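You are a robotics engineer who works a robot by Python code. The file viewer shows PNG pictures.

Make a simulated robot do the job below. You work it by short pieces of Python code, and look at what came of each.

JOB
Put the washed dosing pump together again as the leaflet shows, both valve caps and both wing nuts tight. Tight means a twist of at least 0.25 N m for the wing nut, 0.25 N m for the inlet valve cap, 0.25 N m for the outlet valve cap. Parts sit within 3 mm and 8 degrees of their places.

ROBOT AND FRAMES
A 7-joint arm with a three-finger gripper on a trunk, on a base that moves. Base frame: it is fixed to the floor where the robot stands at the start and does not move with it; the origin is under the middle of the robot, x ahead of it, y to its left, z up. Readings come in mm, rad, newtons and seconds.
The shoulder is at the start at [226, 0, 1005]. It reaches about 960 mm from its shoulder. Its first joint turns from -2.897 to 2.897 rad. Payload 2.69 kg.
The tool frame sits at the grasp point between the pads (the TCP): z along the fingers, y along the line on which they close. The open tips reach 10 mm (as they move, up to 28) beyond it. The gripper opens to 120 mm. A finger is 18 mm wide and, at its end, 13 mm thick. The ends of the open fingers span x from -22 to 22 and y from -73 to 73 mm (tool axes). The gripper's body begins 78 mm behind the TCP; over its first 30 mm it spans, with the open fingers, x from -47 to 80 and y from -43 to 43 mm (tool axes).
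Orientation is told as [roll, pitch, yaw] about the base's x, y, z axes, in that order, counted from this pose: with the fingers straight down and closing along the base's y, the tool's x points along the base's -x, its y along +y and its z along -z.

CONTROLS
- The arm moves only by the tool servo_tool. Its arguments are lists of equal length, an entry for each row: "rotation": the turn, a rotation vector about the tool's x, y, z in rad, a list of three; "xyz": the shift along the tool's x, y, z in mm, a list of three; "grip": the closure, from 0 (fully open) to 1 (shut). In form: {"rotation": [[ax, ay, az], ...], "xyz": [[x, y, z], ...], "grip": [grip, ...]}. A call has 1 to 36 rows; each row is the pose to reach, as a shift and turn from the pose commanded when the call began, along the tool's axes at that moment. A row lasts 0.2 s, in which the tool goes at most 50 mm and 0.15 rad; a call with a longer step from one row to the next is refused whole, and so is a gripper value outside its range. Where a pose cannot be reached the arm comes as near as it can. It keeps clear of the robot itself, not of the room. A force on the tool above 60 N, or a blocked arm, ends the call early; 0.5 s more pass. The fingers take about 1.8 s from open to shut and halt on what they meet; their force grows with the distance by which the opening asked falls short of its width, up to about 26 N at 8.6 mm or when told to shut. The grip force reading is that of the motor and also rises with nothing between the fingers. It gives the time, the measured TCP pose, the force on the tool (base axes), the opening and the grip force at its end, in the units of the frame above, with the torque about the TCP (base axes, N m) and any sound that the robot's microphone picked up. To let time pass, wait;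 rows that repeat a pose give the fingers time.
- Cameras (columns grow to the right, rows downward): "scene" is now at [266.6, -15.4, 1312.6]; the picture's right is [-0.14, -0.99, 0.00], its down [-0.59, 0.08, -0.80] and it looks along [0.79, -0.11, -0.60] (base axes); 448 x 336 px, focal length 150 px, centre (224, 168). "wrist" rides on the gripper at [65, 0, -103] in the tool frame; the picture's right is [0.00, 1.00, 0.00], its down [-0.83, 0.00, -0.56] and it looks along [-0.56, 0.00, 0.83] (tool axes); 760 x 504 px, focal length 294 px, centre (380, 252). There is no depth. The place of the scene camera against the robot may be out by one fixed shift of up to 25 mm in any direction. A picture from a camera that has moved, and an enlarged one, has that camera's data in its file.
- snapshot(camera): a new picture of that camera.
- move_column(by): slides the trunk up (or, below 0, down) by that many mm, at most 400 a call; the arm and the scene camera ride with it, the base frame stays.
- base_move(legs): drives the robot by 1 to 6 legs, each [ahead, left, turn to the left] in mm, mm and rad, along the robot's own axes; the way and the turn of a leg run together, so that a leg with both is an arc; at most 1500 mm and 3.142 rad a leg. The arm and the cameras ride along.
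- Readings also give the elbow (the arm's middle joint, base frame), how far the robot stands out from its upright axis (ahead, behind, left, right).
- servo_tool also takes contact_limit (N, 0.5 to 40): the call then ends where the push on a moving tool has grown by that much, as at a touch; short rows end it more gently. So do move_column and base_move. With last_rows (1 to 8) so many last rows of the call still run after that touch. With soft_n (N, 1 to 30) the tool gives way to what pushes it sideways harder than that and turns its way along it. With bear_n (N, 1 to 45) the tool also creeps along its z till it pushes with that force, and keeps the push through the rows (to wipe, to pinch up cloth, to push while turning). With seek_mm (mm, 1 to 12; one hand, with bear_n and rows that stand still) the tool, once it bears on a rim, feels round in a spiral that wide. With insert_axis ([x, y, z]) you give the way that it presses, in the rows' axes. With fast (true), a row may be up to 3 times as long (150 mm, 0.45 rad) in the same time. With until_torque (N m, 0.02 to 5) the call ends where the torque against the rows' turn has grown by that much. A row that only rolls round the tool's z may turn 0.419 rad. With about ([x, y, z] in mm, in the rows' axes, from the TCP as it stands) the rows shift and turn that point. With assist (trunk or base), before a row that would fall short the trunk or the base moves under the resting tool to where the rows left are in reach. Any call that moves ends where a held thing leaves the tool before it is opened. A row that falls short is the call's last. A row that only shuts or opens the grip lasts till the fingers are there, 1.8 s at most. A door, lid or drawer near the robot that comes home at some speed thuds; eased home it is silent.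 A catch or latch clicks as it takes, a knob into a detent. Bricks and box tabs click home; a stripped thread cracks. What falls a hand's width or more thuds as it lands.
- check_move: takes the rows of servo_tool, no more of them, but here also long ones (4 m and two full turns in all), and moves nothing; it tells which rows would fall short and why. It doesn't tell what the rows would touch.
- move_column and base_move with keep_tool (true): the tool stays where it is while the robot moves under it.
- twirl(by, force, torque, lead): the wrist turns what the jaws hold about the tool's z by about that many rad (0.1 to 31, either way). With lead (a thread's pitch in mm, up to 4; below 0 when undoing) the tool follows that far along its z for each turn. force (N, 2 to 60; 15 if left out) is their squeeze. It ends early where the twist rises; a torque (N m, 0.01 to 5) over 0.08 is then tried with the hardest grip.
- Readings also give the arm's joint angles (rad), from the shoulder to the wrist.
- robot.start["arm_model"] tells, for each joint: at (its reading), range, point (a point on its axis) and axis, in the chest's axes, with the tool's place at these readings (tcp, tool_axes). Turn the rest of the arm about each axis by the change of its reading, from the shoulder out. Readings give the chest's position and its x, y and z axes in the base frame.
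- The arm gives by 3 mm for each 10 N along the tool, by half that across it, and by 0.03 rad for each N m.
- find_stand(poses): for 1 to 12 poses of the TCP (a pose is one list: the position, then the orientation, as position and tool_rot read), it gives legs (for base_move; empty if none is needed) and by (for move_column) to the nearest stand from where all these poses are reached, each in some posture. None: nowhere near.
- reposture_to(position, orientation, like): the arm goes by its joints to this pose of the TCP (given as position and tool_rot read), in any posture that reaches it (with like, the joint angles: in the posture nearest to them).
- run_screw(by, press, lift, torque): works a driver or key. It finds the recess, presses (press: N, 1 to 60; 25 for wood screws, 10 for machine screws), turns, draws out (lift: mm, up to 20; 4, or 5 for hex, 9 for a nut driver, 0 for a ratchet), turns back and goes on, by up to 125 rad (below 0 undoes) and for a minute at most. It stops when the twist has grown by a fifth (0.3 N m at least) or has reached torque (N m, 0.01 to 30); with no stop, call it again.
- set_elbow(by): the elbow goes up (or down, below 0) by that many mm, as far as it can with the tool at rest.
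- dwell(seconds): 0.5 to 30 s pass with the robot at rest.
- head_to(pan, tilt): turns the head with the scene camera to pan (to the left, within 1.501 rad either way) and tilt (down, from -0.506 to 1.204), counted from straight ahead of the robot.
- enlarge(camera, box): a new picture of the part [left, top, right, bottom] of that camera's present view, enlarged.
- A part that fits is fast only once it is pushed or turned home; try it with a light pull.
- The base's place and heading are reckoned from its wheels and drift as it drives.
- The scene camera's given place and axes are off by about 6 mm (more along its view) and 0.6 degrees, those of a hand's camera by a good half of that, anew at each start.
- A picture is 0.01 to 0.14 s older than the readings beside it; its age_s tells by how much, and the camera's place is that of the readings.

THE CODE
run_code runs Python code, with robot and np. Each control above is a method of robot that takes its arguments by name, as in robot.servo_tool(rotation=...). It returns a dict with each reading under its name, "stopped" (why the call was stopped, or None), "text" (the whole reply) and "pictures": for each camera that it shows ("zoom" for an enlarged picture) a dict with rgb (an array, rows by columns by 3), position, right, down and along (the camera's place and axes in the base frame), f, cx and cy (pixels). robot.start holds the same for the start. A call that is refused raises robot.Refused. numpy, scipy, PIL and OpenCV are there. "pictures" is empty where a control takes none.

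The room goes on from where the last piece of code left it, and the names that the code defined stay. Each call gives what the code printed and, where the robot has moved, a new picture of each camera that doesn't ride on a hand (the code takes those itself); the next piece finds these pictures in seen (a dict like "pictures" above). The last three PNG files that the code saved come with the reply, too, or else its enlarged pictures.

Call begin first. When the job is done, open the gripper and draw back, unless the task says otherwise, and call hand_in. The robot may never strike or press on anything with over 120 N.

Request:
begin()

```text
The code runs in /workdir/runs/start0.
time: 0.0
position: [496.3, 165.0, 999.8]
tool_rot: [-0.002, 0.0, 0.001]
wrist_force: [0.6, -0.2, -0.3]
wrist_torque: [0.02, 0.02, 0.03]
gripper_width: 120.3
gripper_force: 0.1
joint angles: [-1.747, 1.868, 1.007, 2.196, -2.157, -1.817, -0.611]
elbow: [195.4, 338.4, 1129.4]
trunk travel left (down, up): [-582.0, 31.0]
robot x, y, heading: [3.8, -1.5, 0.002]
stands out: [545.0, 306.0, 416.0, 306.0]
chest position: [126.9, -0.5, 1006.0]
chest axes: [[1.0, 0.0, 0.0], [0.0, 1.0, 0.0], [0.0, 0.0, 1.0]]
head pan, tilt: [-0.138, 0.644]
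at 0 s; pictures: scene
```

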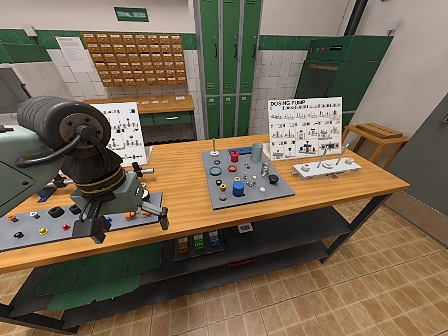

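```python
print(robot.start.keys())
print(robot.start['arm_model'])
from PIL import Image
def save(p,name):
    Image.fromarray(p['rgb']).save(name)
r=robot.enlarge(camera='scene',box=[262,90,352,165]); print(r['text']); save(r['pictures']['zoom'],'a.png')
r=robot.enlarge(camera='scene',box=[195,130,305,215]); save(r['pictures']['zoom'],'b.png')
r=robot.snapshot(camera='wrist'); save(r['pictures']['wrist'],'c.png')
print({k:v for k,v in r['pictures']['wrist'].items() if k!='rgb'})
```

```text
dict_keys(['stopped', 'text', 'time', 'position', 'tool_rot', 'wrist_force', 'wrist_torque', 'gripper_width', 'gripper_force', 'joint angles', 'elbow', 'trunk travel left (down, up)', 'robot x, y, heading', 'stands out', 'chest position', 'chest axes', 'head pan, tilt', 'pictures', 'arm_model'])
{'at': [-1.74725, 1.86733, 1.00653, 2.19615, -2.1567, -1.81706, -0.61017], 'range': [[-2.86234, 2.86234], [-1.15192, 2.16421], [-2.56563, 2.56563], [0.03491, 2.56563], [-2.86234, 2.86234], [-2.00713, 2.00713], [-3.00197, 3.00197]], 'point': [[100.0, 0.0, 100.0], [100.0, 0.0, 0.0], [81.9, 101.7, 31.5], [69.9, 338.8, 123.2], [174.4, 301.6, 170.2], [369.0, 165.5, 229.9], [369.0, 165.5, 159.9]], 'axis': [[0.0, 0.0, -1.0], [0.9845, 0.1755, 0.0], [-0.1679, 0.9415, 0.2921], [0.4832, 0.3369, -0.8081], [0.7949, -0.5556, 0.2437], [-0.5729, -0.8196, 0.0001], [-0.0001, 0.0, -1.0]], 'slides': [False, False, False, False, False, False, False], 'tcp': [369.0, 165.5, -5.5], 'tool_axes': [[-1.0, -0.0001, 0.0001], [-0.0001, 1.0, 0.0], [-0.0001, 0.0, -1.0]]}
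4.48 times; it has an f, cx and cy of its own
{'position': array([ 431.5,  166. , 1102.6]), 'right': array([-0.006,  1.   , -0.001]), 'down': array([0.8311, 0.0055, 0.5562]), 'along': array([ 0.5561,  0.0025, -0.8311]), 'f': 294.4, 'cx': 380.0, 'cy': 252.0, 'age_s': 0.037}
at 0 s; pictures: a.png, b.png, c.png
```

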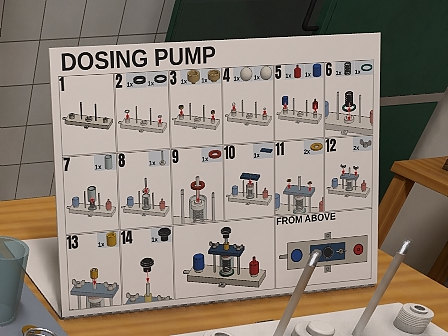

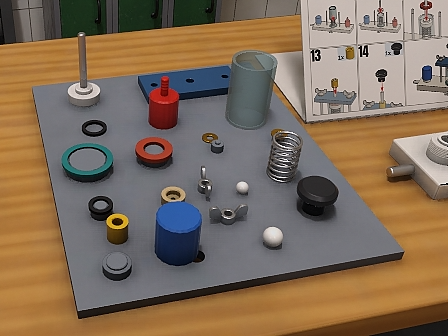

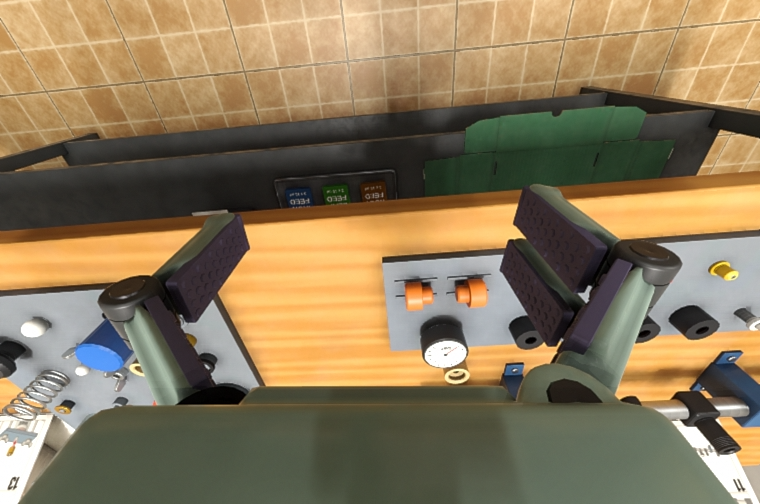

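```python
r=robot.enlarge(camera='scene',box=[288,138,368,198]); save(r['pictures']['zoom'],'a.png')
r=robot.enlarge(camera='scene',box=[60,90,180,180]); save(r['pictures']['zoom'],'b.png')
print(r['text'])
print({k:v for k,v in robot.start['pictures']['scene'].items() if k!='rgb'})
r=robot.snapshot(camera='scene')
Image.fromarray(r['pictures']['scene']['rgb']).resize((1344,1008),Image.LANCZOS).save('c.png')
```

```text
3.73 times; it has an f, cx and cy of its own
{'position': array([ 266.6,  -15.4, 1312.6]), 'right': array([-0.138 , -0.9904,  0.    ]), 'down': array([-0.5949,  0.0829, -0.7996]), 'along': array([ 0.7919, -0.1103, -0.6006]), 'f': 150.3, 'cx': 224.0, 'cy': 168.0, 'age_s': 0.038}
at 0 s; pictures: a.png, b.png, c.png
```

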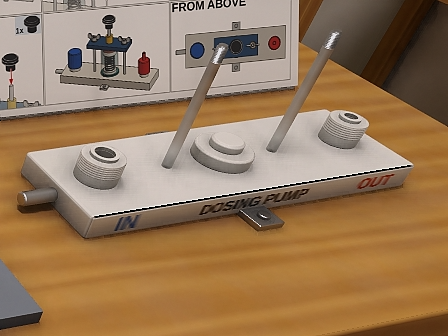

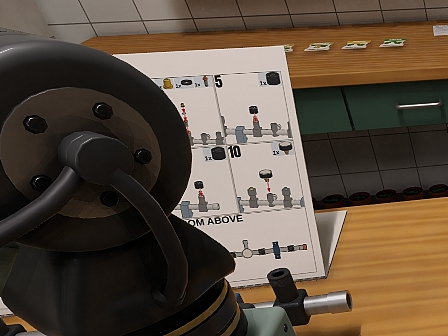

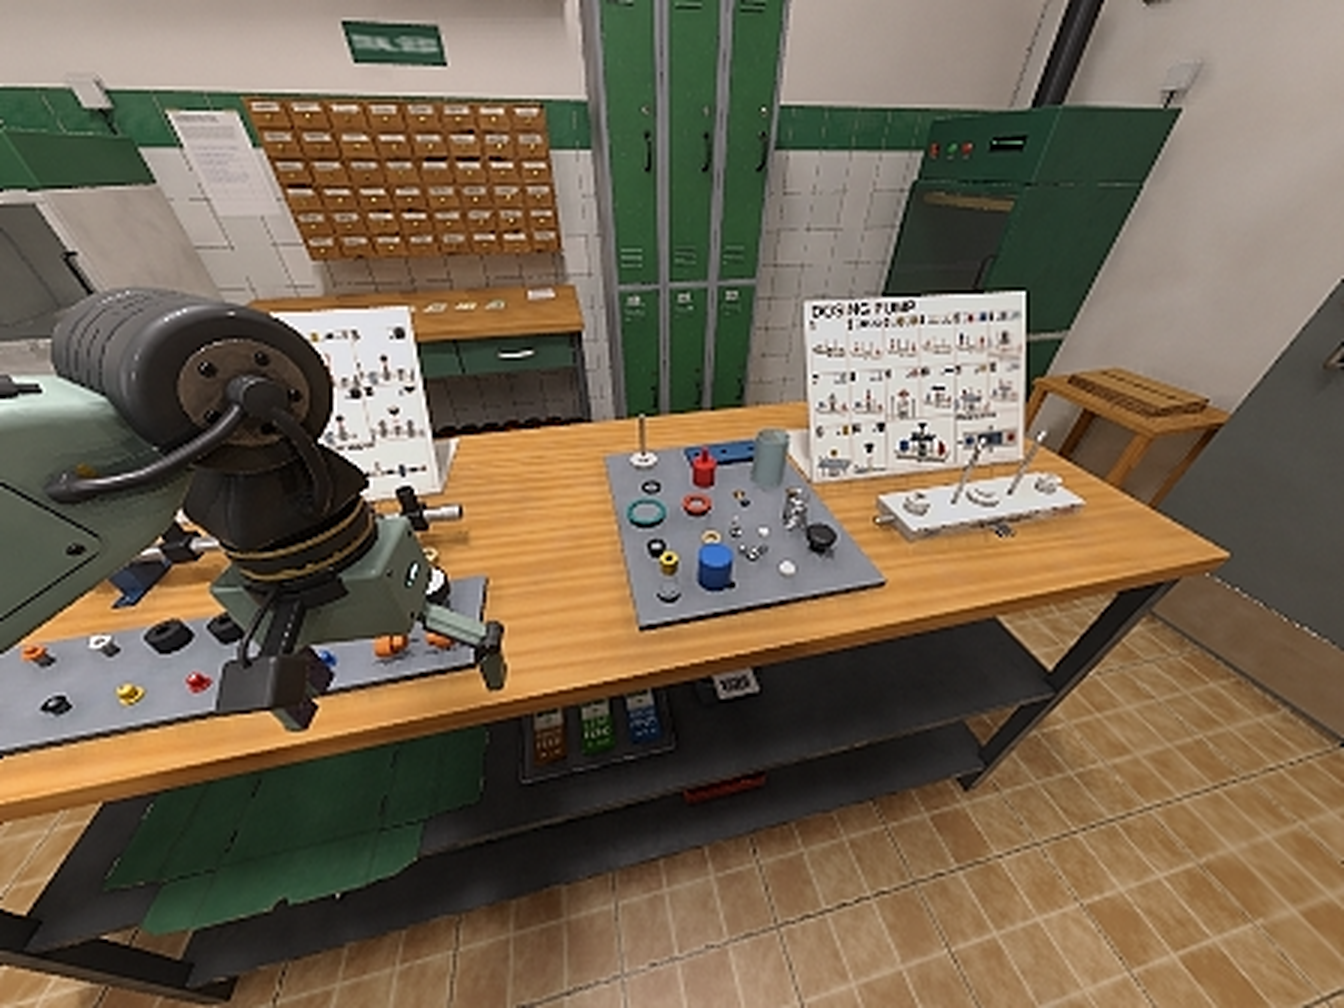

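```python
from scipy.spatial.transform import Rotation as Rot
import cv2, time
def ray(p,u,v):
    d=np.array(p['along'])+np.array(p['right'])*(u-p['cx'])/p['f']+np.array(p['down'])*(v-p['cy'])/p['f']
    return np.array(p['position'],float), d/np.linalg.norm(d)
def hit(p,u,v,z):
    o,d=ray(p,u,v); return o+d*(z-o[2])/d[2]
def tri(*obs):
    A=np.zeros((3,3));b=np.zeros(3)
    for p,u,v in obs:
        o,d=ray(p,u,v);M=np.eye(3)-np.outer(d,d);A+=M;b+=M@o
    X=np.linalg.solve(A,b)
    res=[np.linalg.norm(np.cross(X-ray(p,u,v)[0],ray(p,u,v)[1])) for p,u,v in obs]
    return X,np.round(res,1)
def proj(p,X):
    d=np.array(X)-p['position'];z=d@p['along']
    return np.array([p['cx']+p['f']*(d@p['right'])/z,p['cy']+p['f']*(d@p['down'])/z])
np.set_printoptions(precision=2,suppress=True,linewidth=150)
S=robot.snapshot(camera='scene')['pictures']['scene'];W=robot.snapshot(camera='wrist')['pictures']['wrist']
print(tri((S,238.5,184.3),(W,100,356)))
print(tri((S,262.3,189.3),(W,35,328)))
print(tri((S,162.3,192.5),(W,384,349)))
for z in (780,800,820):
  print(z,[hit(S,u/3,v/3,z) for u,v in [(640,628),(885,582),(605,455),(1228,555),(0,815),(905,538),(1085,505),(815,480),(1025,452)]])
```

```text
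(array([ 699.39, -133.52,  900.33]), array([3.2, 3.2]))
(array([ 696.29, -237.33,  862.95]), array([4.5, 4.5]))
(array([719.14, 171.42, 875.38]), array([2.2, 2.2]))
780 [array([680.8 , -26.57, 780.  ]), array([ 716.22, -421.79,  780.  ]), array([1175.91,   13.48,  780.  ]), array([  693.92, -1034.43,   780.  ]), array([538.07, 642.39, 780.  ]), array([ 811.16, -511.69,  780.  ]), array([ 853.85, -914.84,  780.  ]), array([1010.85, -424.66,  780.  ]), array([1054.91, -953.26,  780.  ])]
800 [array([665.25, -26.15, 800.  ]), array([ 699.34, -406.53,  800.  ]), array([1141.77,   12.4 ,  800.  ]), array([ 677.88, -996.16,  800.  ]), array([527.88, 617.69, 800.  ]), array([ 790.71, -493.05,  800.  ]), array([ 831.8 , -881.06,  800.  ]), array([ 982.9 , -409.29,  800.  ]), array([1025.31, -918.04,  800.  ])]
820 [array([649.69, -25.73, 820.  ]), array([ 682.46, -391.26,  820.  ]), array([1107.62,   11.31,  820.  ]), array([ 661.83, -957.9 ,  820.  ]), array([517.69, 592.99, 820.  ]), array([ 770.26, -474.41,  820.  ]), array([ 809.74, -847.29,  820.  ]), array([ 954.95, -393.93,  820.  ]), array([ 995.7 , -882.83,  820.  ])]
at 0 s; pictures: none, as the robot has not moved
```

```python
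R0=np.diag([-1.,1,-1])
def Rof(rpy): return Rot.from_euler('xyz',rpy).as_matrix()@R0
def rpyof(R): return Rot.from_matrix(R@R0).as_euler('xyz')
st={'r':robot.start,'grip':0.0}
def upd(r):
    if 'position' in r: st['r']=r
    return r
def pos(): return np.array(st['r']['position'],float)
def ori(): return Rof(st['r']['tool_rot'])
def brief(r=None,tag=''):
    r=r or st['r']
    print(tag,'t',r['time'],'pos',np.round(r['position'],1),'rot',np.round(r['tool_rot'],3).tolist(),'F',r['wrist_force'],'T',r['wrist_torque'],'w',r['gripper_width'],'gf',r['gripper_force'],'STOP:'+str(r['stopped']) if r['stopped'] else '')
    keys=('time','position','tool_rot','wrist_force','wrist_torque','gripper_width','gripper_force','joint angles','elbow','trunk travel','robot x','stands out','chest','head pan')
    ex=[l for l in r['text'].split('\n') if not l.startswith(keys)]
    if ex: print('   ',' | '.join(ex))
def rows_to(P,R,step=40,astep=0.13,n=None):
    p0,r0=pos(),ori()
    d=r0.T@(np.array(P,float)-p0); rv=Rot.from_matrix(r0.T@R).as_rotvec()
    if n is None: n=int(max(1,np.ceil(np.linalg.norm(d)/step),np.ceil(np.linalg.norm(rv)/astep)))
    return [(rv*(i+1)/n).tolist() for i in range(n)],[(d*(i+1)/n).tolist() for i in range(n)]
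def goto(P,R=None,grip=None,step=40,astep=0.13,quiet=False,**kw):
    if R is None: R=ori()
    elif np.shape(R)==(3,): R=Rof(R)
    if grip is not None: st['grip']=grip
    ro,xy=rows_to(P,R,step,astep)
    if len(ro)>36: ro,xy=ro[:36],xy[:36]; more=True
    else: more=False
    r=upd(robot.servo_tool(rotation=ro,xyz=xy,grip=[st['grip']]*len(ro),**kw))
    if more and not r['stopped']: return goto(P,R,grip,step,astep,quiet,**kw)
    if not quiet or r['stopped']: brief(r)
    return r
r=goto([496,100,1120],[0,0,0]); print(r['text'])
r=upd(robot.base_move(legs=[[60,-420,0],[65,0,0.09]])); print(r['text'])
```

```text
t 1.3 pos [ 494.6  109.6 1104.5] rot [-0.002, 0.0, 0.001] F [-0.3, 0.0, -0.8] T [-0.03, -0.02, -0.01] w 120.3 gf 0.1 
    out of reach, approached as far as the arm can: row 4 (row 4: the arm would meet the robot's body; short by 18.0 mm and 0.0 rad) | joints allow a turn about the tool's z of: [3.84, 0.0]
time: 1.3
position: [494.6, 109.6, 1104.5]
tool_rot: [-0.002, 0.0, 0.001]
wrist_force: [-0.3, 0.0, -0.8]
wrist_torque: [-0.03, -0.02, -0.01]
gripper_width: 120.3
gripper_force: 0.1
joint angles: [-1.545, 1.96, 0.787, 2.023, -2.334, -2.005, -0.817]
elbow: [260.3, 323.5, 1166.2]
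out of reach, approached as far as the arm can: row 4 (row 4: the arm would meet the robot's body; short by 18.0 mm and 0.0 rad)
joints allow a turn about the tool's z of: [3.84, 0.0]
trunk travel left (down, up): [-582.0, 31.0]
robot x, y, heading: [3.8, -1.5, 0.002]
stands out: [546.0, 306.0, 398.0, 306.0]
chest position: [126.1, 0.9, 1005.4]
chest axes: [[1.0, 0.0, 0.0], [0.0, 1.0, -0.0001], [0.0, 0.0001, 1.0]]
head pan, tilt: [-0.138, 0.644]
time: 6.0
position: [605.1, -264.3, 1103.3]
tool_rot: [0.0, 0.0, 0.097]
wrist_force: [0.1, 0.1, -0.3]
wrist_torque: [0.02, 0.02, -0.01]
gripper_width: 120.3
gripper_force: 0.1
joint angles: [-1.545, 1.96, 0.789, 2.023, -2.334, -2.005, -0.817]
elbow: [351.2, -73.9, 1166.7]
trunk travel left (down, up): [-583.0, 30.0]
robot x, y, heading: [125.4, -422.5, 0.097]
stands out: [547.0, 306.0, 398.0, 306.0]
chest position: [247.5, -410.1, 1005.0]
chest axes: [[0.9953, 0.0971, -0.0005], [-0.0971, 0.9953, -0.0001], [0.0004, 0.0001, 1.0]]
head pan, tilt: [-0.138, 0.644]
at 6 s; pictures: scene
```

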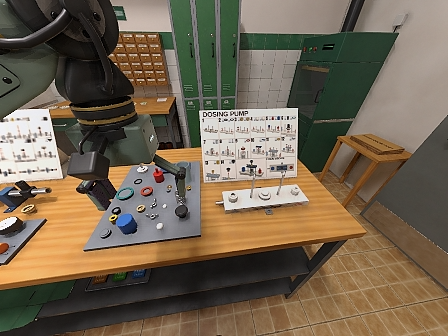

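```python
def zoom(cam,box,name=None,scale=None):
    r=robot.enlarge(camera=cam,box=[float(b) for b in box]); p=r['pictures']['zoom']
    if name:
        im=Image.fromarray(p['rgb'])
        if scale: im=im.resize((int(im.width*scale),int(im.height*scale)),Image.LANCZOS)
        im.save(name)
    return p
zoom('scene',[196,105,252,147],'a.png',2);zoom('scene',[244,105,300,147],'b.png',2);zoom('scene',[198,135,300,211],'c.png',2)
```

```text
at 6 s; pictures: a.png, b.png, c.png
```

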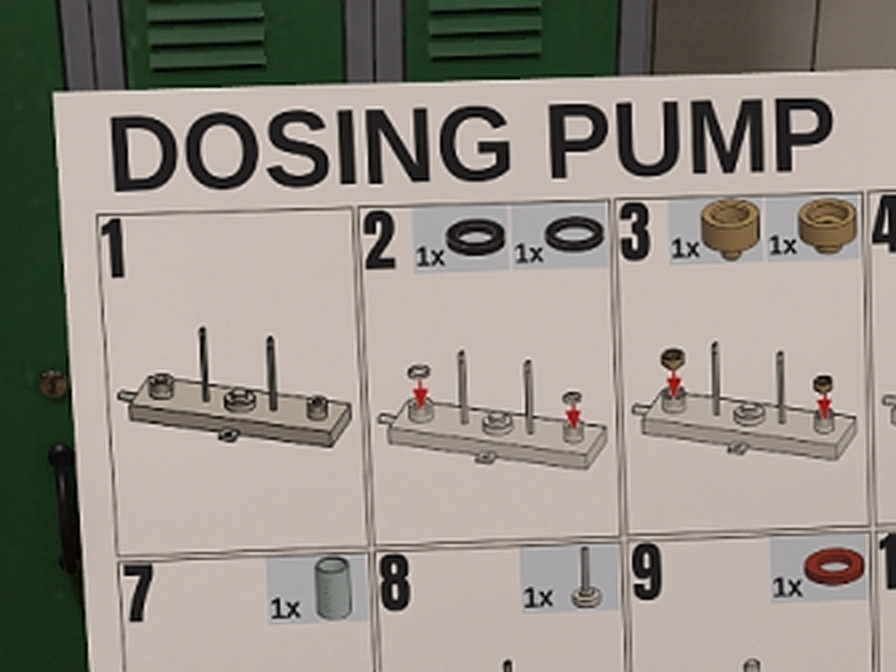

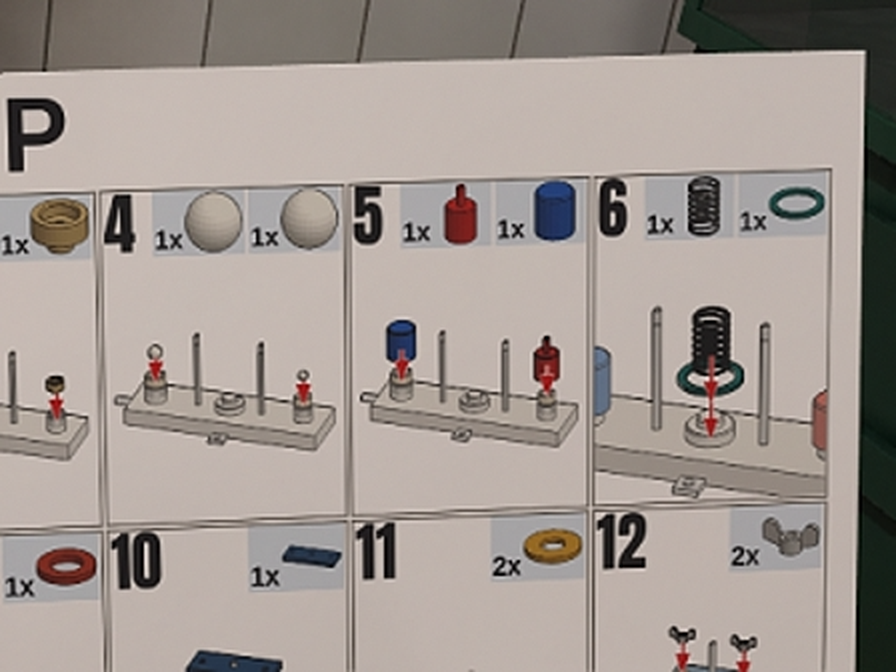

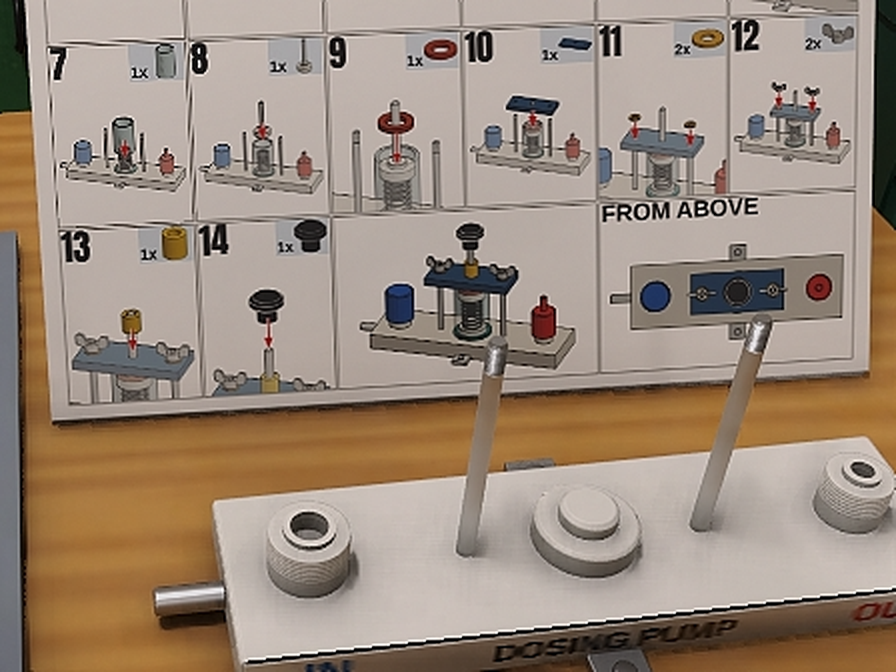

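```python
zoom('scene',[200,138,256,180],'a.png',2);zoom('scene',[244,136,300,178],'b.png',2);zoom('scene',[232,152,298,186],'c.png',2)
```

```text
at 6 s; pictures: a.png, b.png, c.png
```

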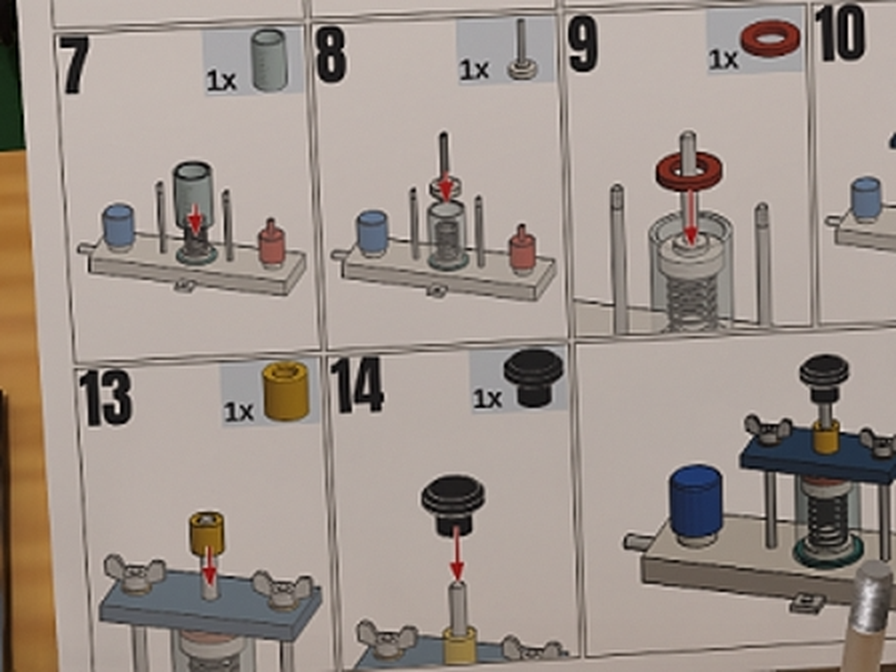

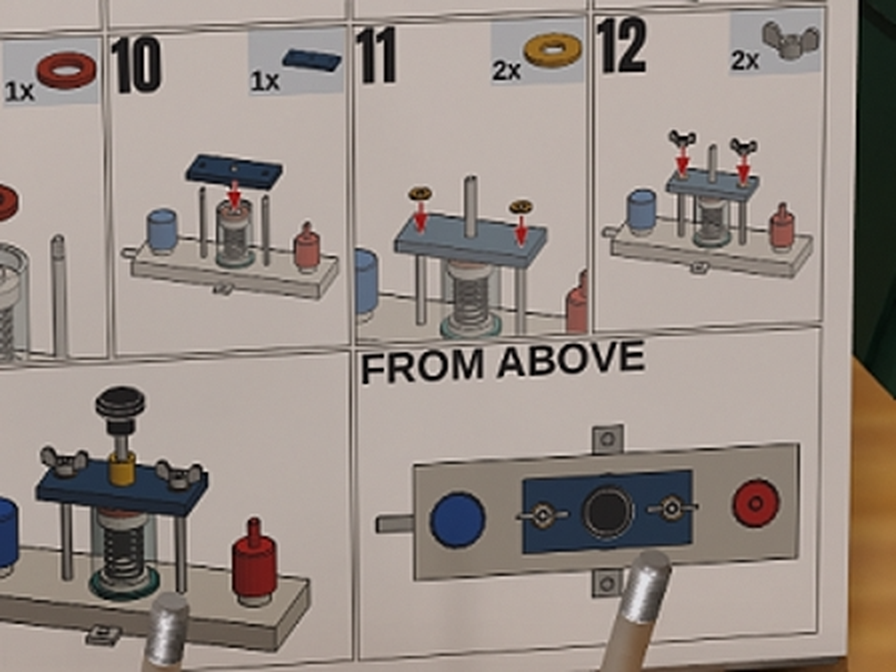

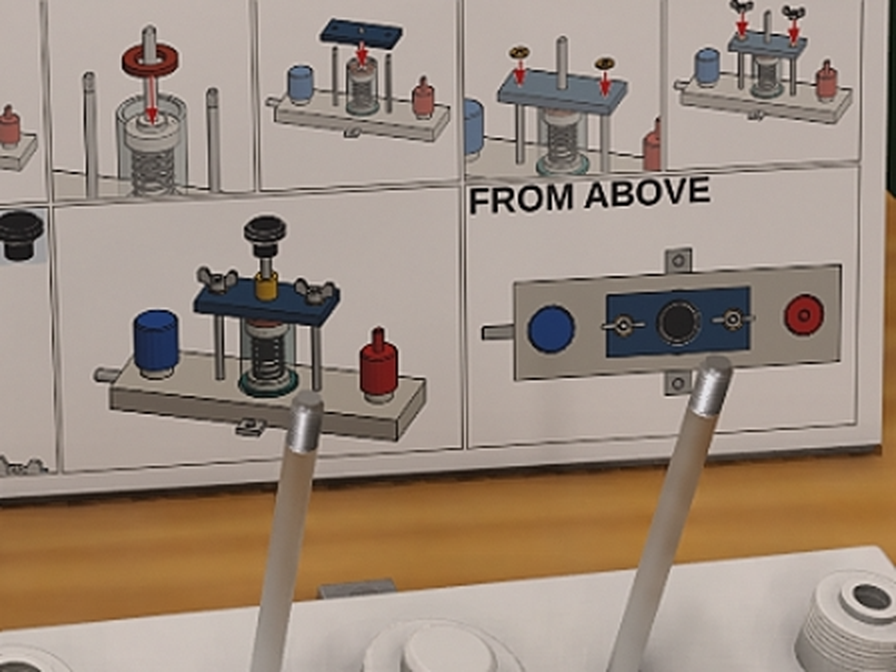

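```python
zoom('scene',[95,195,165,248],'a.png',2);zoom('scene',[140,190,205,240],'b.png',2);zoom('scene',[120,152,200,212],'c.png',2)
```

```text
at 6 s; pictures: a.png, b.png, c.png
```

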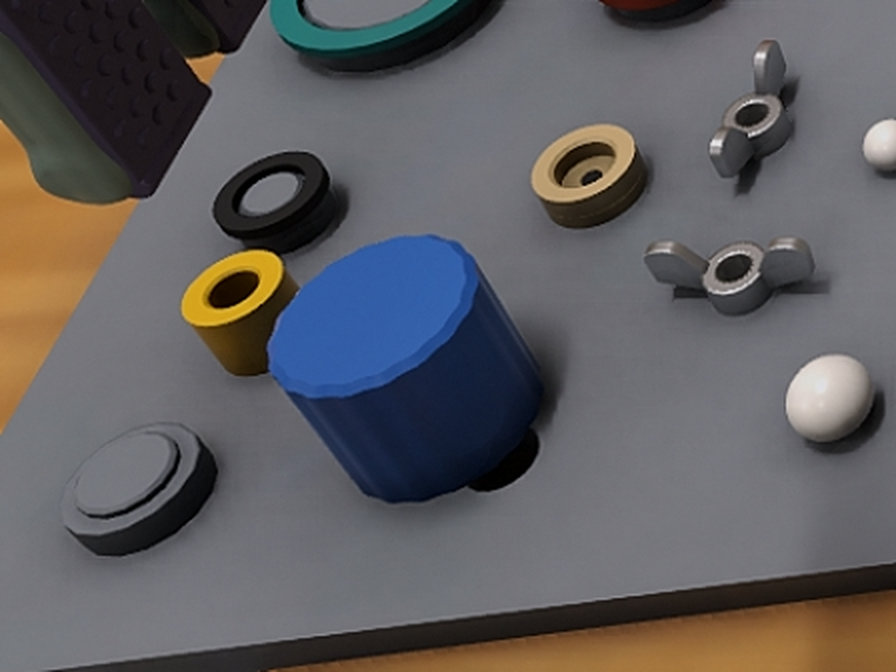

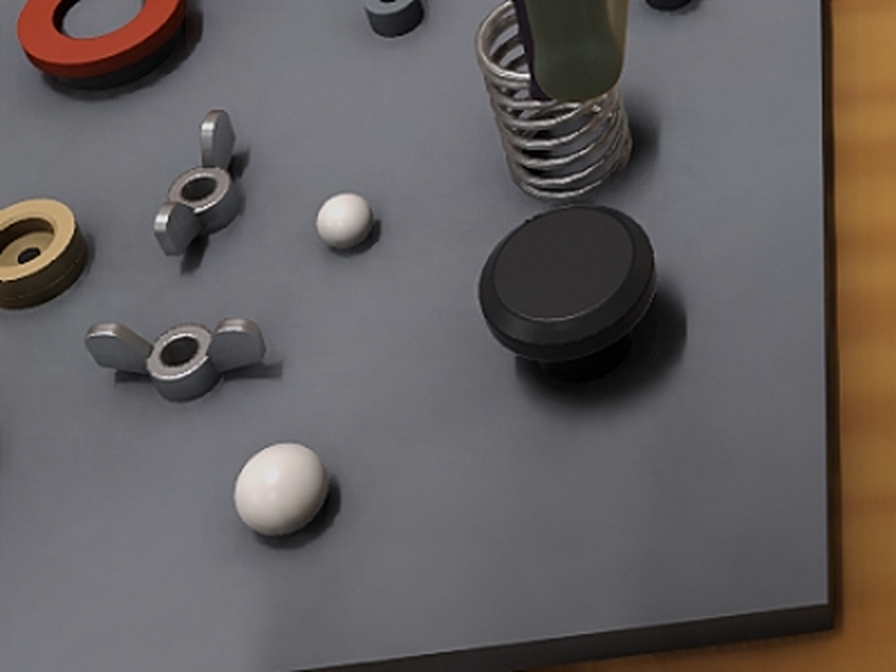

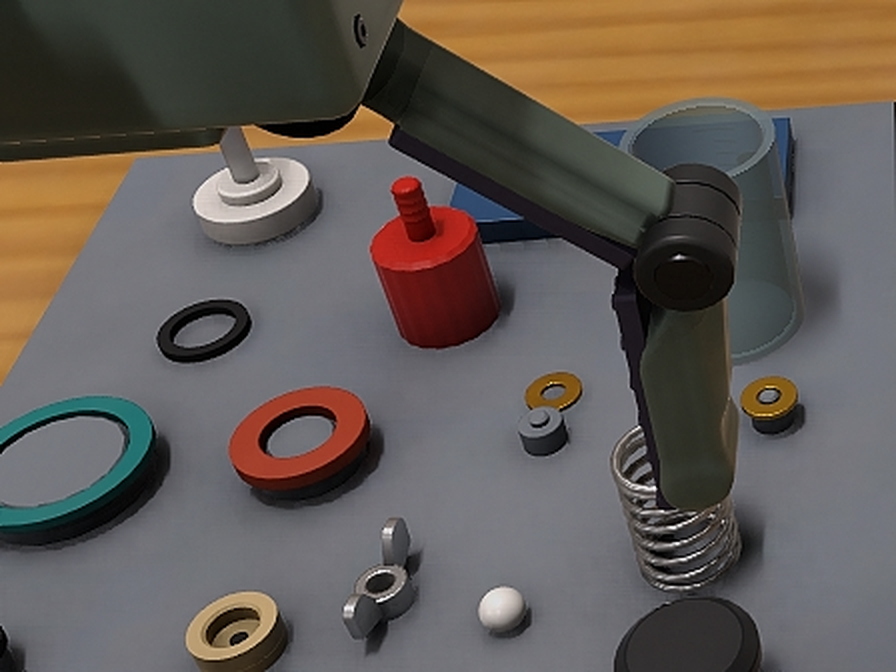

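```python
r=upd(robot.head_to(pan=0.75,tilt=0.75)); brief(r)
S=robot.snapshot(camera='scene')['pictures']['scene']
u,v=proj(S,[790,190,860]);print(u,v)
zoom('scene',[u-38,v-28,u+38,v+28],'a.png',2)
zoom('scene',[u-130,v-90,u+70,v+60],'b.png',2)
```

```text
t 7.5 pos [ 605.1 -264.3 1103.6] rot [0.0, 0.0, 0.097] F [0.1, -0.3, -0.4] T [0.03, 0.0, -0.02] w 120.3 gf 0.2 
221.85466987493126 141.34684044645496
at 8 s; pictures: scene, a.png, b.png
```

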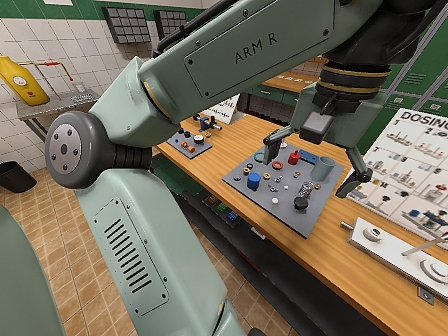

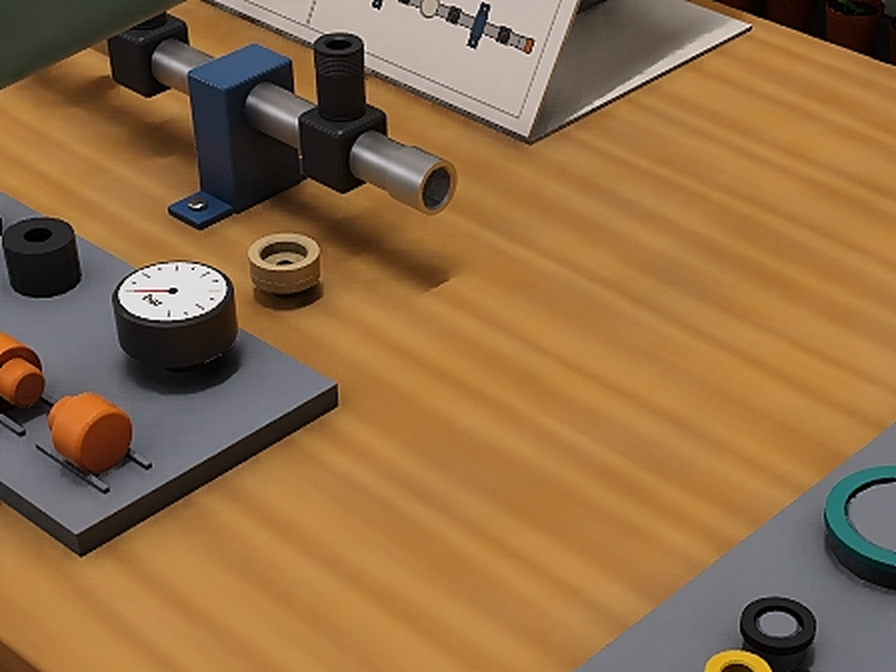

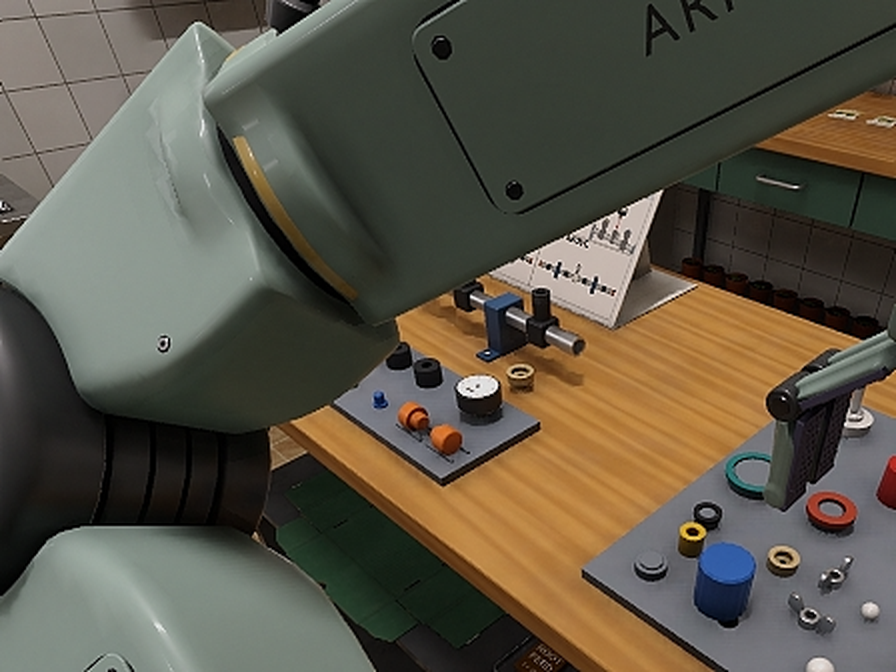

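```python
r=upd(robot.head_to(pan=0.0,tilt=0.75))
r=upd(robot.move_column(by=25)); brief(r)
shots={}
def shot(name,save_as=None,scale=1.5):
    r=robot.snapshot(camera='wrist'); p=r['pictures']['wrist']
    p['tp']=pos();p['tR']=ori();shots[name]=p
    if save_as:
        im=Image.fromarray(p['rgb']); im.resize((int(im.width*scale),int(im.height*scale)),Image.LANCZOS).save(save_as)
    return p
goto([720,-200,1040],[0,0,0.097]);print(st['r']['joint angles'])
p=shot('t1','a.png')
print(p['tR'].T@(p['position']-p['tp']),p['tR'].T@p['along'],p['tR'].T@p['right'])
goto([850,-200,1040],[0,0,0.097]);print(st['r']['joint angles'])
p=shot('t2','b.png')
print(p['tR'].T@(p['position']-p['tp']),p['tR'].T@p['along'],p['tR'].T@p['right'])
```

```text
t 9.9 pos [ 606.2 -263.3 1129. ] rot [0.0, 0.0, 0.097] F [-0.1, -0.3, 0.9] T [0.01, 0.0, -0.03] w 120.3 gf 0.1 
 t 11.3 pos [ 718.9 -200.6 1038.4] rot [0.0, 0.001, 0.097] F [-1.1, -0.1, -0.1] T [0.02, 0.01, 0.01] w 120.3 gf 0.1 
    joints allow a turn about the tool's z of: [3.665, -0.524]
[-1.407, 1.902, 1.154, 1.861, -2.026, -1.85, -0.59]
[  65.13    0.8  -103.13] [-0.56  0.    0.83] [0. 1. 0.]
 t 12.6 pos [ 850.5 -199.4 1041.6] rot [-0.001, 0.004, 0.097] F [0.0, -0.2, 0.5] T [-0.01, 0.0, -0.04] w 120.3 gf 0.1 
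    joints allow a turn about the tool's z of: [3.491, -2.618]
[-1.04, 1.923, 1.321, 1.407, -1.895, -1.864, -0.459]
[  64.12   -0.13 -103.14] [-0.56  0.    0.83] [0. 1. 0.]
at 13 s; pictures: scene, a.png, b.png
```

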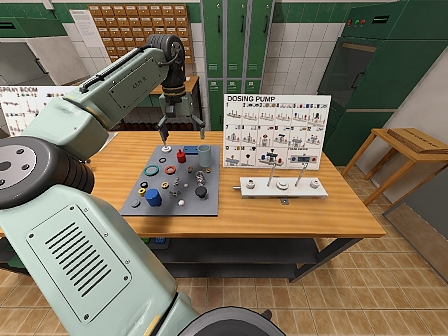

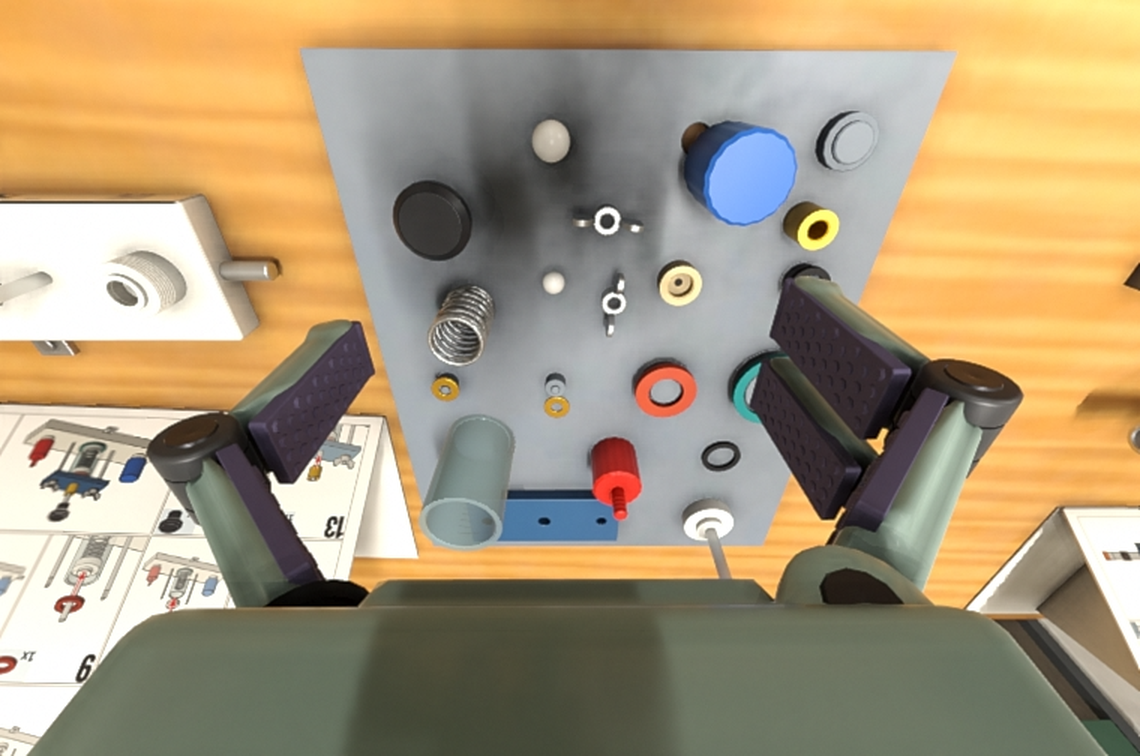

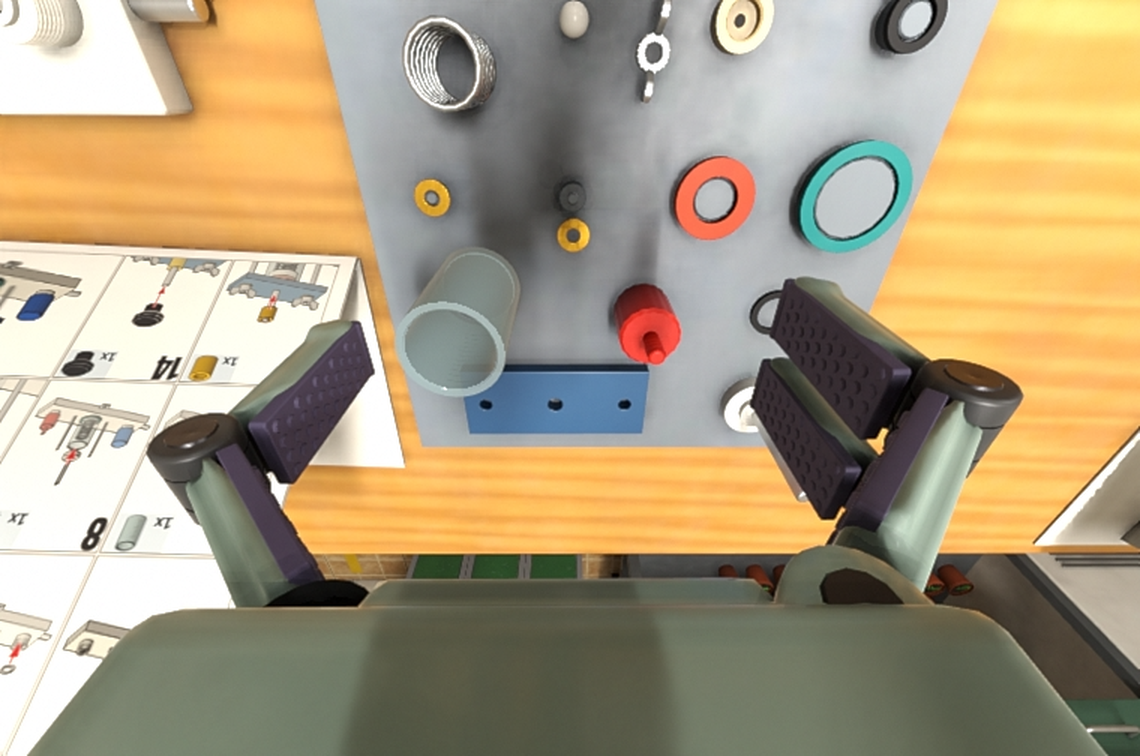

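```python
r=robot.snapshot(camera='wrist'); print(r.keys(), r['text'])
for i in range(4):
    r=upd(robot.dwell(seconds=0.5)); p=robot.snapshot(camera='wrist')['pictures']['wrist']
    print(r['position'],r['tool_rot'],p['position'],p['along'].tolist(),p['right'].tolist(),ori().T@(p['position']-pos()))
print(r['text'])
```

```text
dict_keys(['stopped', 'text', 'taken', 'pictures']) taken
[850.5, -199.2, 1041.4] [0.0, 0.001, 0.096] [ 786.5 -206.2 1143.9] [0.5534, 0.056, -0.8311] [-0.1019, 0.9948, -0.0008] [  64.48   -0.83 -102.44]
[850.6, -199.3, 1041.4] [0.0, 0.001, 0.096] [ 786.5 -206.3 1143.9] [0.5536, 0.0559, -0.831] [-0.1017, 0.9948, -0.0008] [  64.58   -0.82 -102.44]
[850.6, -199.3, 1041.4] [0.0, 0.001, 0.096] [ 786.6 -206.3 1143.9] [0.5535, 0.0559, -0.831] [-0.1017, 0.9948, -0.0008] [  64.48   -0.83 -102.44]
[850.6, -199.3, 1041.4] [0.0, 0.001, 0.096] [ 786.6 -206.3 1143.9] [0.5535, 0.0559, -0.831] [-0.1017, 0.9948, -0.0008] [  64.48   -0.83 -102.44]
time: 14.6
position: [850.6, -199.3, 1041.4]
tool_rot: [0.0, 0.001, 0.096]
wrist_force: [0.2, 0.1, -0.6]
mean force: [-0.04, 0.13, -0.3]
wrist_torque: [-0.04, 0.01, 0.02]
gripper_width: 120.3
gripper_force: 0.1
joint angles: [-1.044, 1.923, 1.319, 1.412, -1.894, -1.859, -0.461]
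elbow: [520.3, -108.6, 1162.2]
trunk travel left (down, up): [-608.0, 5.0]
robot x, y, heading: [125.8, -422.5, 0.097]
stands out: [794.0, 306.0, 341.0, 306.0]
chest position: [249.5, -410.4, 1029.5]
chest axes: [[0.9952, 0.0974, 0.0], [-0.0974, 0.9952, 0.0], [0.0, 0.0, 1.0]]
head pan, tilt: [-0.002, 0.752]
at 15 s; pictures: scene
```

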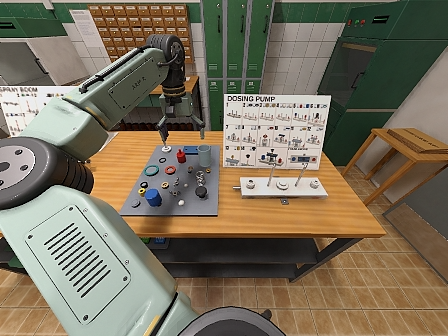

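```python
t1,t2=shots['t1'],shots['t2']
F={'redring':((665,390),(715,198)),'washF':((556.5,406),(573,235)),'washP':((445,388),(432.5,197.5)),'ballS':((553.5,283),(574,19)),'seatS':((680,285),(742,22)),'nut2':((614,302),(653.5,51)),'plateC':((544.5,521),(555.5,404)),'plateL':((601,521),(624.5,404)),'redtip':((619.5,514),(655,356)),'barrel':((462,521),(452,347)),'spring':((457,337),(443,64))}
for k,(a,b) in F.items():
    print(k,tri((t1,a[0]/1.5,a[1]/1.5),(t2,b[0]/1.5,b[1]/1.5)))
```

```text
redring (array([ 831.81, -118.58,  878.63]), array([0.1, 0.1]))
washF (array([ 864.34, -195.93,  865.67]), array([0.5, 0.5]))
washP (array([ 848.62, -279.11,  875.69]), array([0.4, 0.4]))
ballS (array([ 760.45, -206.49,  873.5 ]), array([0.6, 0.6]))
seatS (array([ 753.38, -126.06,  873.79]), array([0.6, 0.6]))
nut2 (array([ 768.81, -166.25,  874.89]), array([0.5, 0.5]))
plateC (array([ 987.4 , -196.17,  878.15]), array([0.6, 0.6]))
plateL (array([ 982.13, -144.6 ,  878.07]), array([0.4, 0.4]))
redtip (array([ 909.64, -144.46,  928.91]), array([0.6, 0.6]))
barrel (array([ 903.39, -253.86,  949.16]), array([0.6, 0.6]))
spring (array([ 784.96, -260.78,  910.94]), array([0.8, 0.8]))
at 15 s; pictures: none, as the robot has not moved
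```

```python
def zoomat(X,wpx=127,cam='wrist',base=None):
    p=base or robot.snapshot(camera=cam)['pictures'][cam]
    H,Wd=p['rgb'].shape[:2]
    u,v=proj(p,X); h=wpx*H/Wd
    l=min(max(u-wpx/2,0),Wd-wpx);t=min(max(v-h/2,0),H-h)
    z=zoom(cam,[round(l),round(t),round(l+wpx),round(t+h)])
    z['tp']=pos();z['tR']=ori()
    return z
def projN(p,X):
    d=np.asarray(X,float)-p['position'];z=d@p['along']
    return np.stack([p['cx']+p['f']*(d@p['right'])/z,p['cy']+p['f']*(d@p['down'])/z],-1)
PIXOFF=0.5
def ortho(p,C,half=25,res=0.1):
    # top view, x up, y to the left
    n=int(2*half/res); a=(np.arange(n)-(n-1)/2)*res
    X=np.stack([C[0]-a[:,None]+0*a[None,:],C[1]-a[None,:]+0*a[:,None],np.full((n,n),float(C[2]))],-1)
    uv=(projN(p,X)-PIXOFF).astype(np.float32)
    return cv2.remap(p['rgb'],uv[...,0],uv[...,1],cv2.INTER_CUBIC)
feat={'redring':[831.8,-118.6,878.6],'washF':[864.3,-195.9,865.7],'washP':[848.6,-279.1,875.7],'ballS':[760.5,-206.5,873.5],'seatS':[753.4,-126.1,873.8]}
cal=[]
def calview(P,yaw):
    goto(P,[0,0,yaw]); upd(robot.dwell(seconds=0.5))
    b=shot('cal%d'%len(cal)); d={'full':b}
    for k,X in feat.items():
        u,v=proj(b,X)
        if 20<u<740 and 20<v<380: d[k]=zoomat(X,base=b)
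    cal.append(d); return d
calview([830,-190,1010],0.097)
calview([780,-180,1010],0.097)
calview([800,-170,1010],0.097+1.57)
calview([800,-170,1010],0.097+2.5)
calview([800,-180,1010],0.097+0.8)
calview([800,-190,1010],0.097-0.8)
calview([800,-200,1010],0.097-1.57)
calview([780,-180,1010],0.097-3.1)
rows=[]
for k,X in feat.items():
    rows.append(np.hstack([ortho(d[k],X,25,0.25) if k in d else np.zeros((200,200,3),np.uint8) for d in cal]))
Image.fromarray(np.vstack(rows)).save('a.png')
print({k:v for k,v in cal[0]['redring'].items() if k!='rgb'},cal[0]['redring']['rgb'].shape)
```

```text
t 15.3 pos [ 828.  -190.9 1010.1] rot [0.0, -0.001, 0.096] F [0.5, 0.7, 0.1] T [-0.01, 0.02, -0.04] w 120.3 gf 0.1 
    joints allow a turn about the tool's z of: [3.491, -2.618]
 t 16.6 pos [ 780.9 -180.9 1009.9] rot [-0.001, -0.003, 0.098] F [0.4, 0.0, 0.3] T [0.0, 0.04, 0.01] w 120.3 gf 0.1 
    joints allow a turn about the tool's z of: [3.491, -1.396]
 t 20.1 pos [ 800.1 -169.6 1010.6] rot [-0.007, 0.0, 1.666] F [-0.3, 1.2, 0.9] T [-0.03, -0.02, 0.02] w 120.3 gf 0.1 
    joints allow a turn about the tool's z of: [5.061, -0.698]
 t 22.5 pos [ 799.4 -171.3 1010. ] rot [0.001, 0.003, 2.598] F [-0.2, 0.9, 0.2] T [0.03, 0.0, -0.01] w 120.3 gf 0.0 
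    joints allow a turn about the tool's z of: [5.934, 0.0]
 t 26.3 pos [ 800.7 -181.4 1010.6] rot [0.005, -0.007, 0.897] F [-0.8, -0.3, -0.8] T [-0.02, 0.01, -0.03] w 120.3 gf 0.0 
    joints allow a turn about the tool's z of: [4.363, -1.745]
 t 29.7 pos [ 798.3 -188.7 1010. ] rot [0.0, -0.003, -0.707] F [-0.5, -0.3, 0.2] T [0.0, 0.01, 0.01] w 120.3 gf 0.1 
    joints allow a turn about the tool's z of: [2.618, -2.269]
 t 31.8 pos [ 801.3 -199.5 1007.9] rot [-0.004, -0.003, -1.471] F [0.3, -0.1, -0.5] T [0.0, 0.02, 0.0] w 120.3 gf 0.0 
    joints allow a turn about the tool's z of: [1.92, -1.92]
 t 35.0 pos [ 779.5 -179.7 1009.9] rot [-0.001, -0.005, -3.004] F [1.2, 1.4, -0.3] T [0.01, -0.02, -0.03] w 120.3 gf 0.0 
    joints allow a turn about the tool's z of: [0.349, -1.396]
{'position': array([ 763.4, -197.4, 1113.1]), 'right': array([-0.1 ,  0.99,  0.  ]), 'down': array([0.83, 0.08, 0.56]), 'along': array([ 0.55,  0.06, -0.83]), 'f': 1761.9, 'cx': -149.6, 'cy': 748.7, 'age_s': 0.021, 'tp': array([ 827.9, -190.6, 1009.9]), 'tR': array([[-1. , -0.1, -0. ],
       [-0.1,  1. , -0. ],
       [ 0. , -0. , -1. ]])} (504, 760, 3)
at 36 s; pictures: scene, a.png
```

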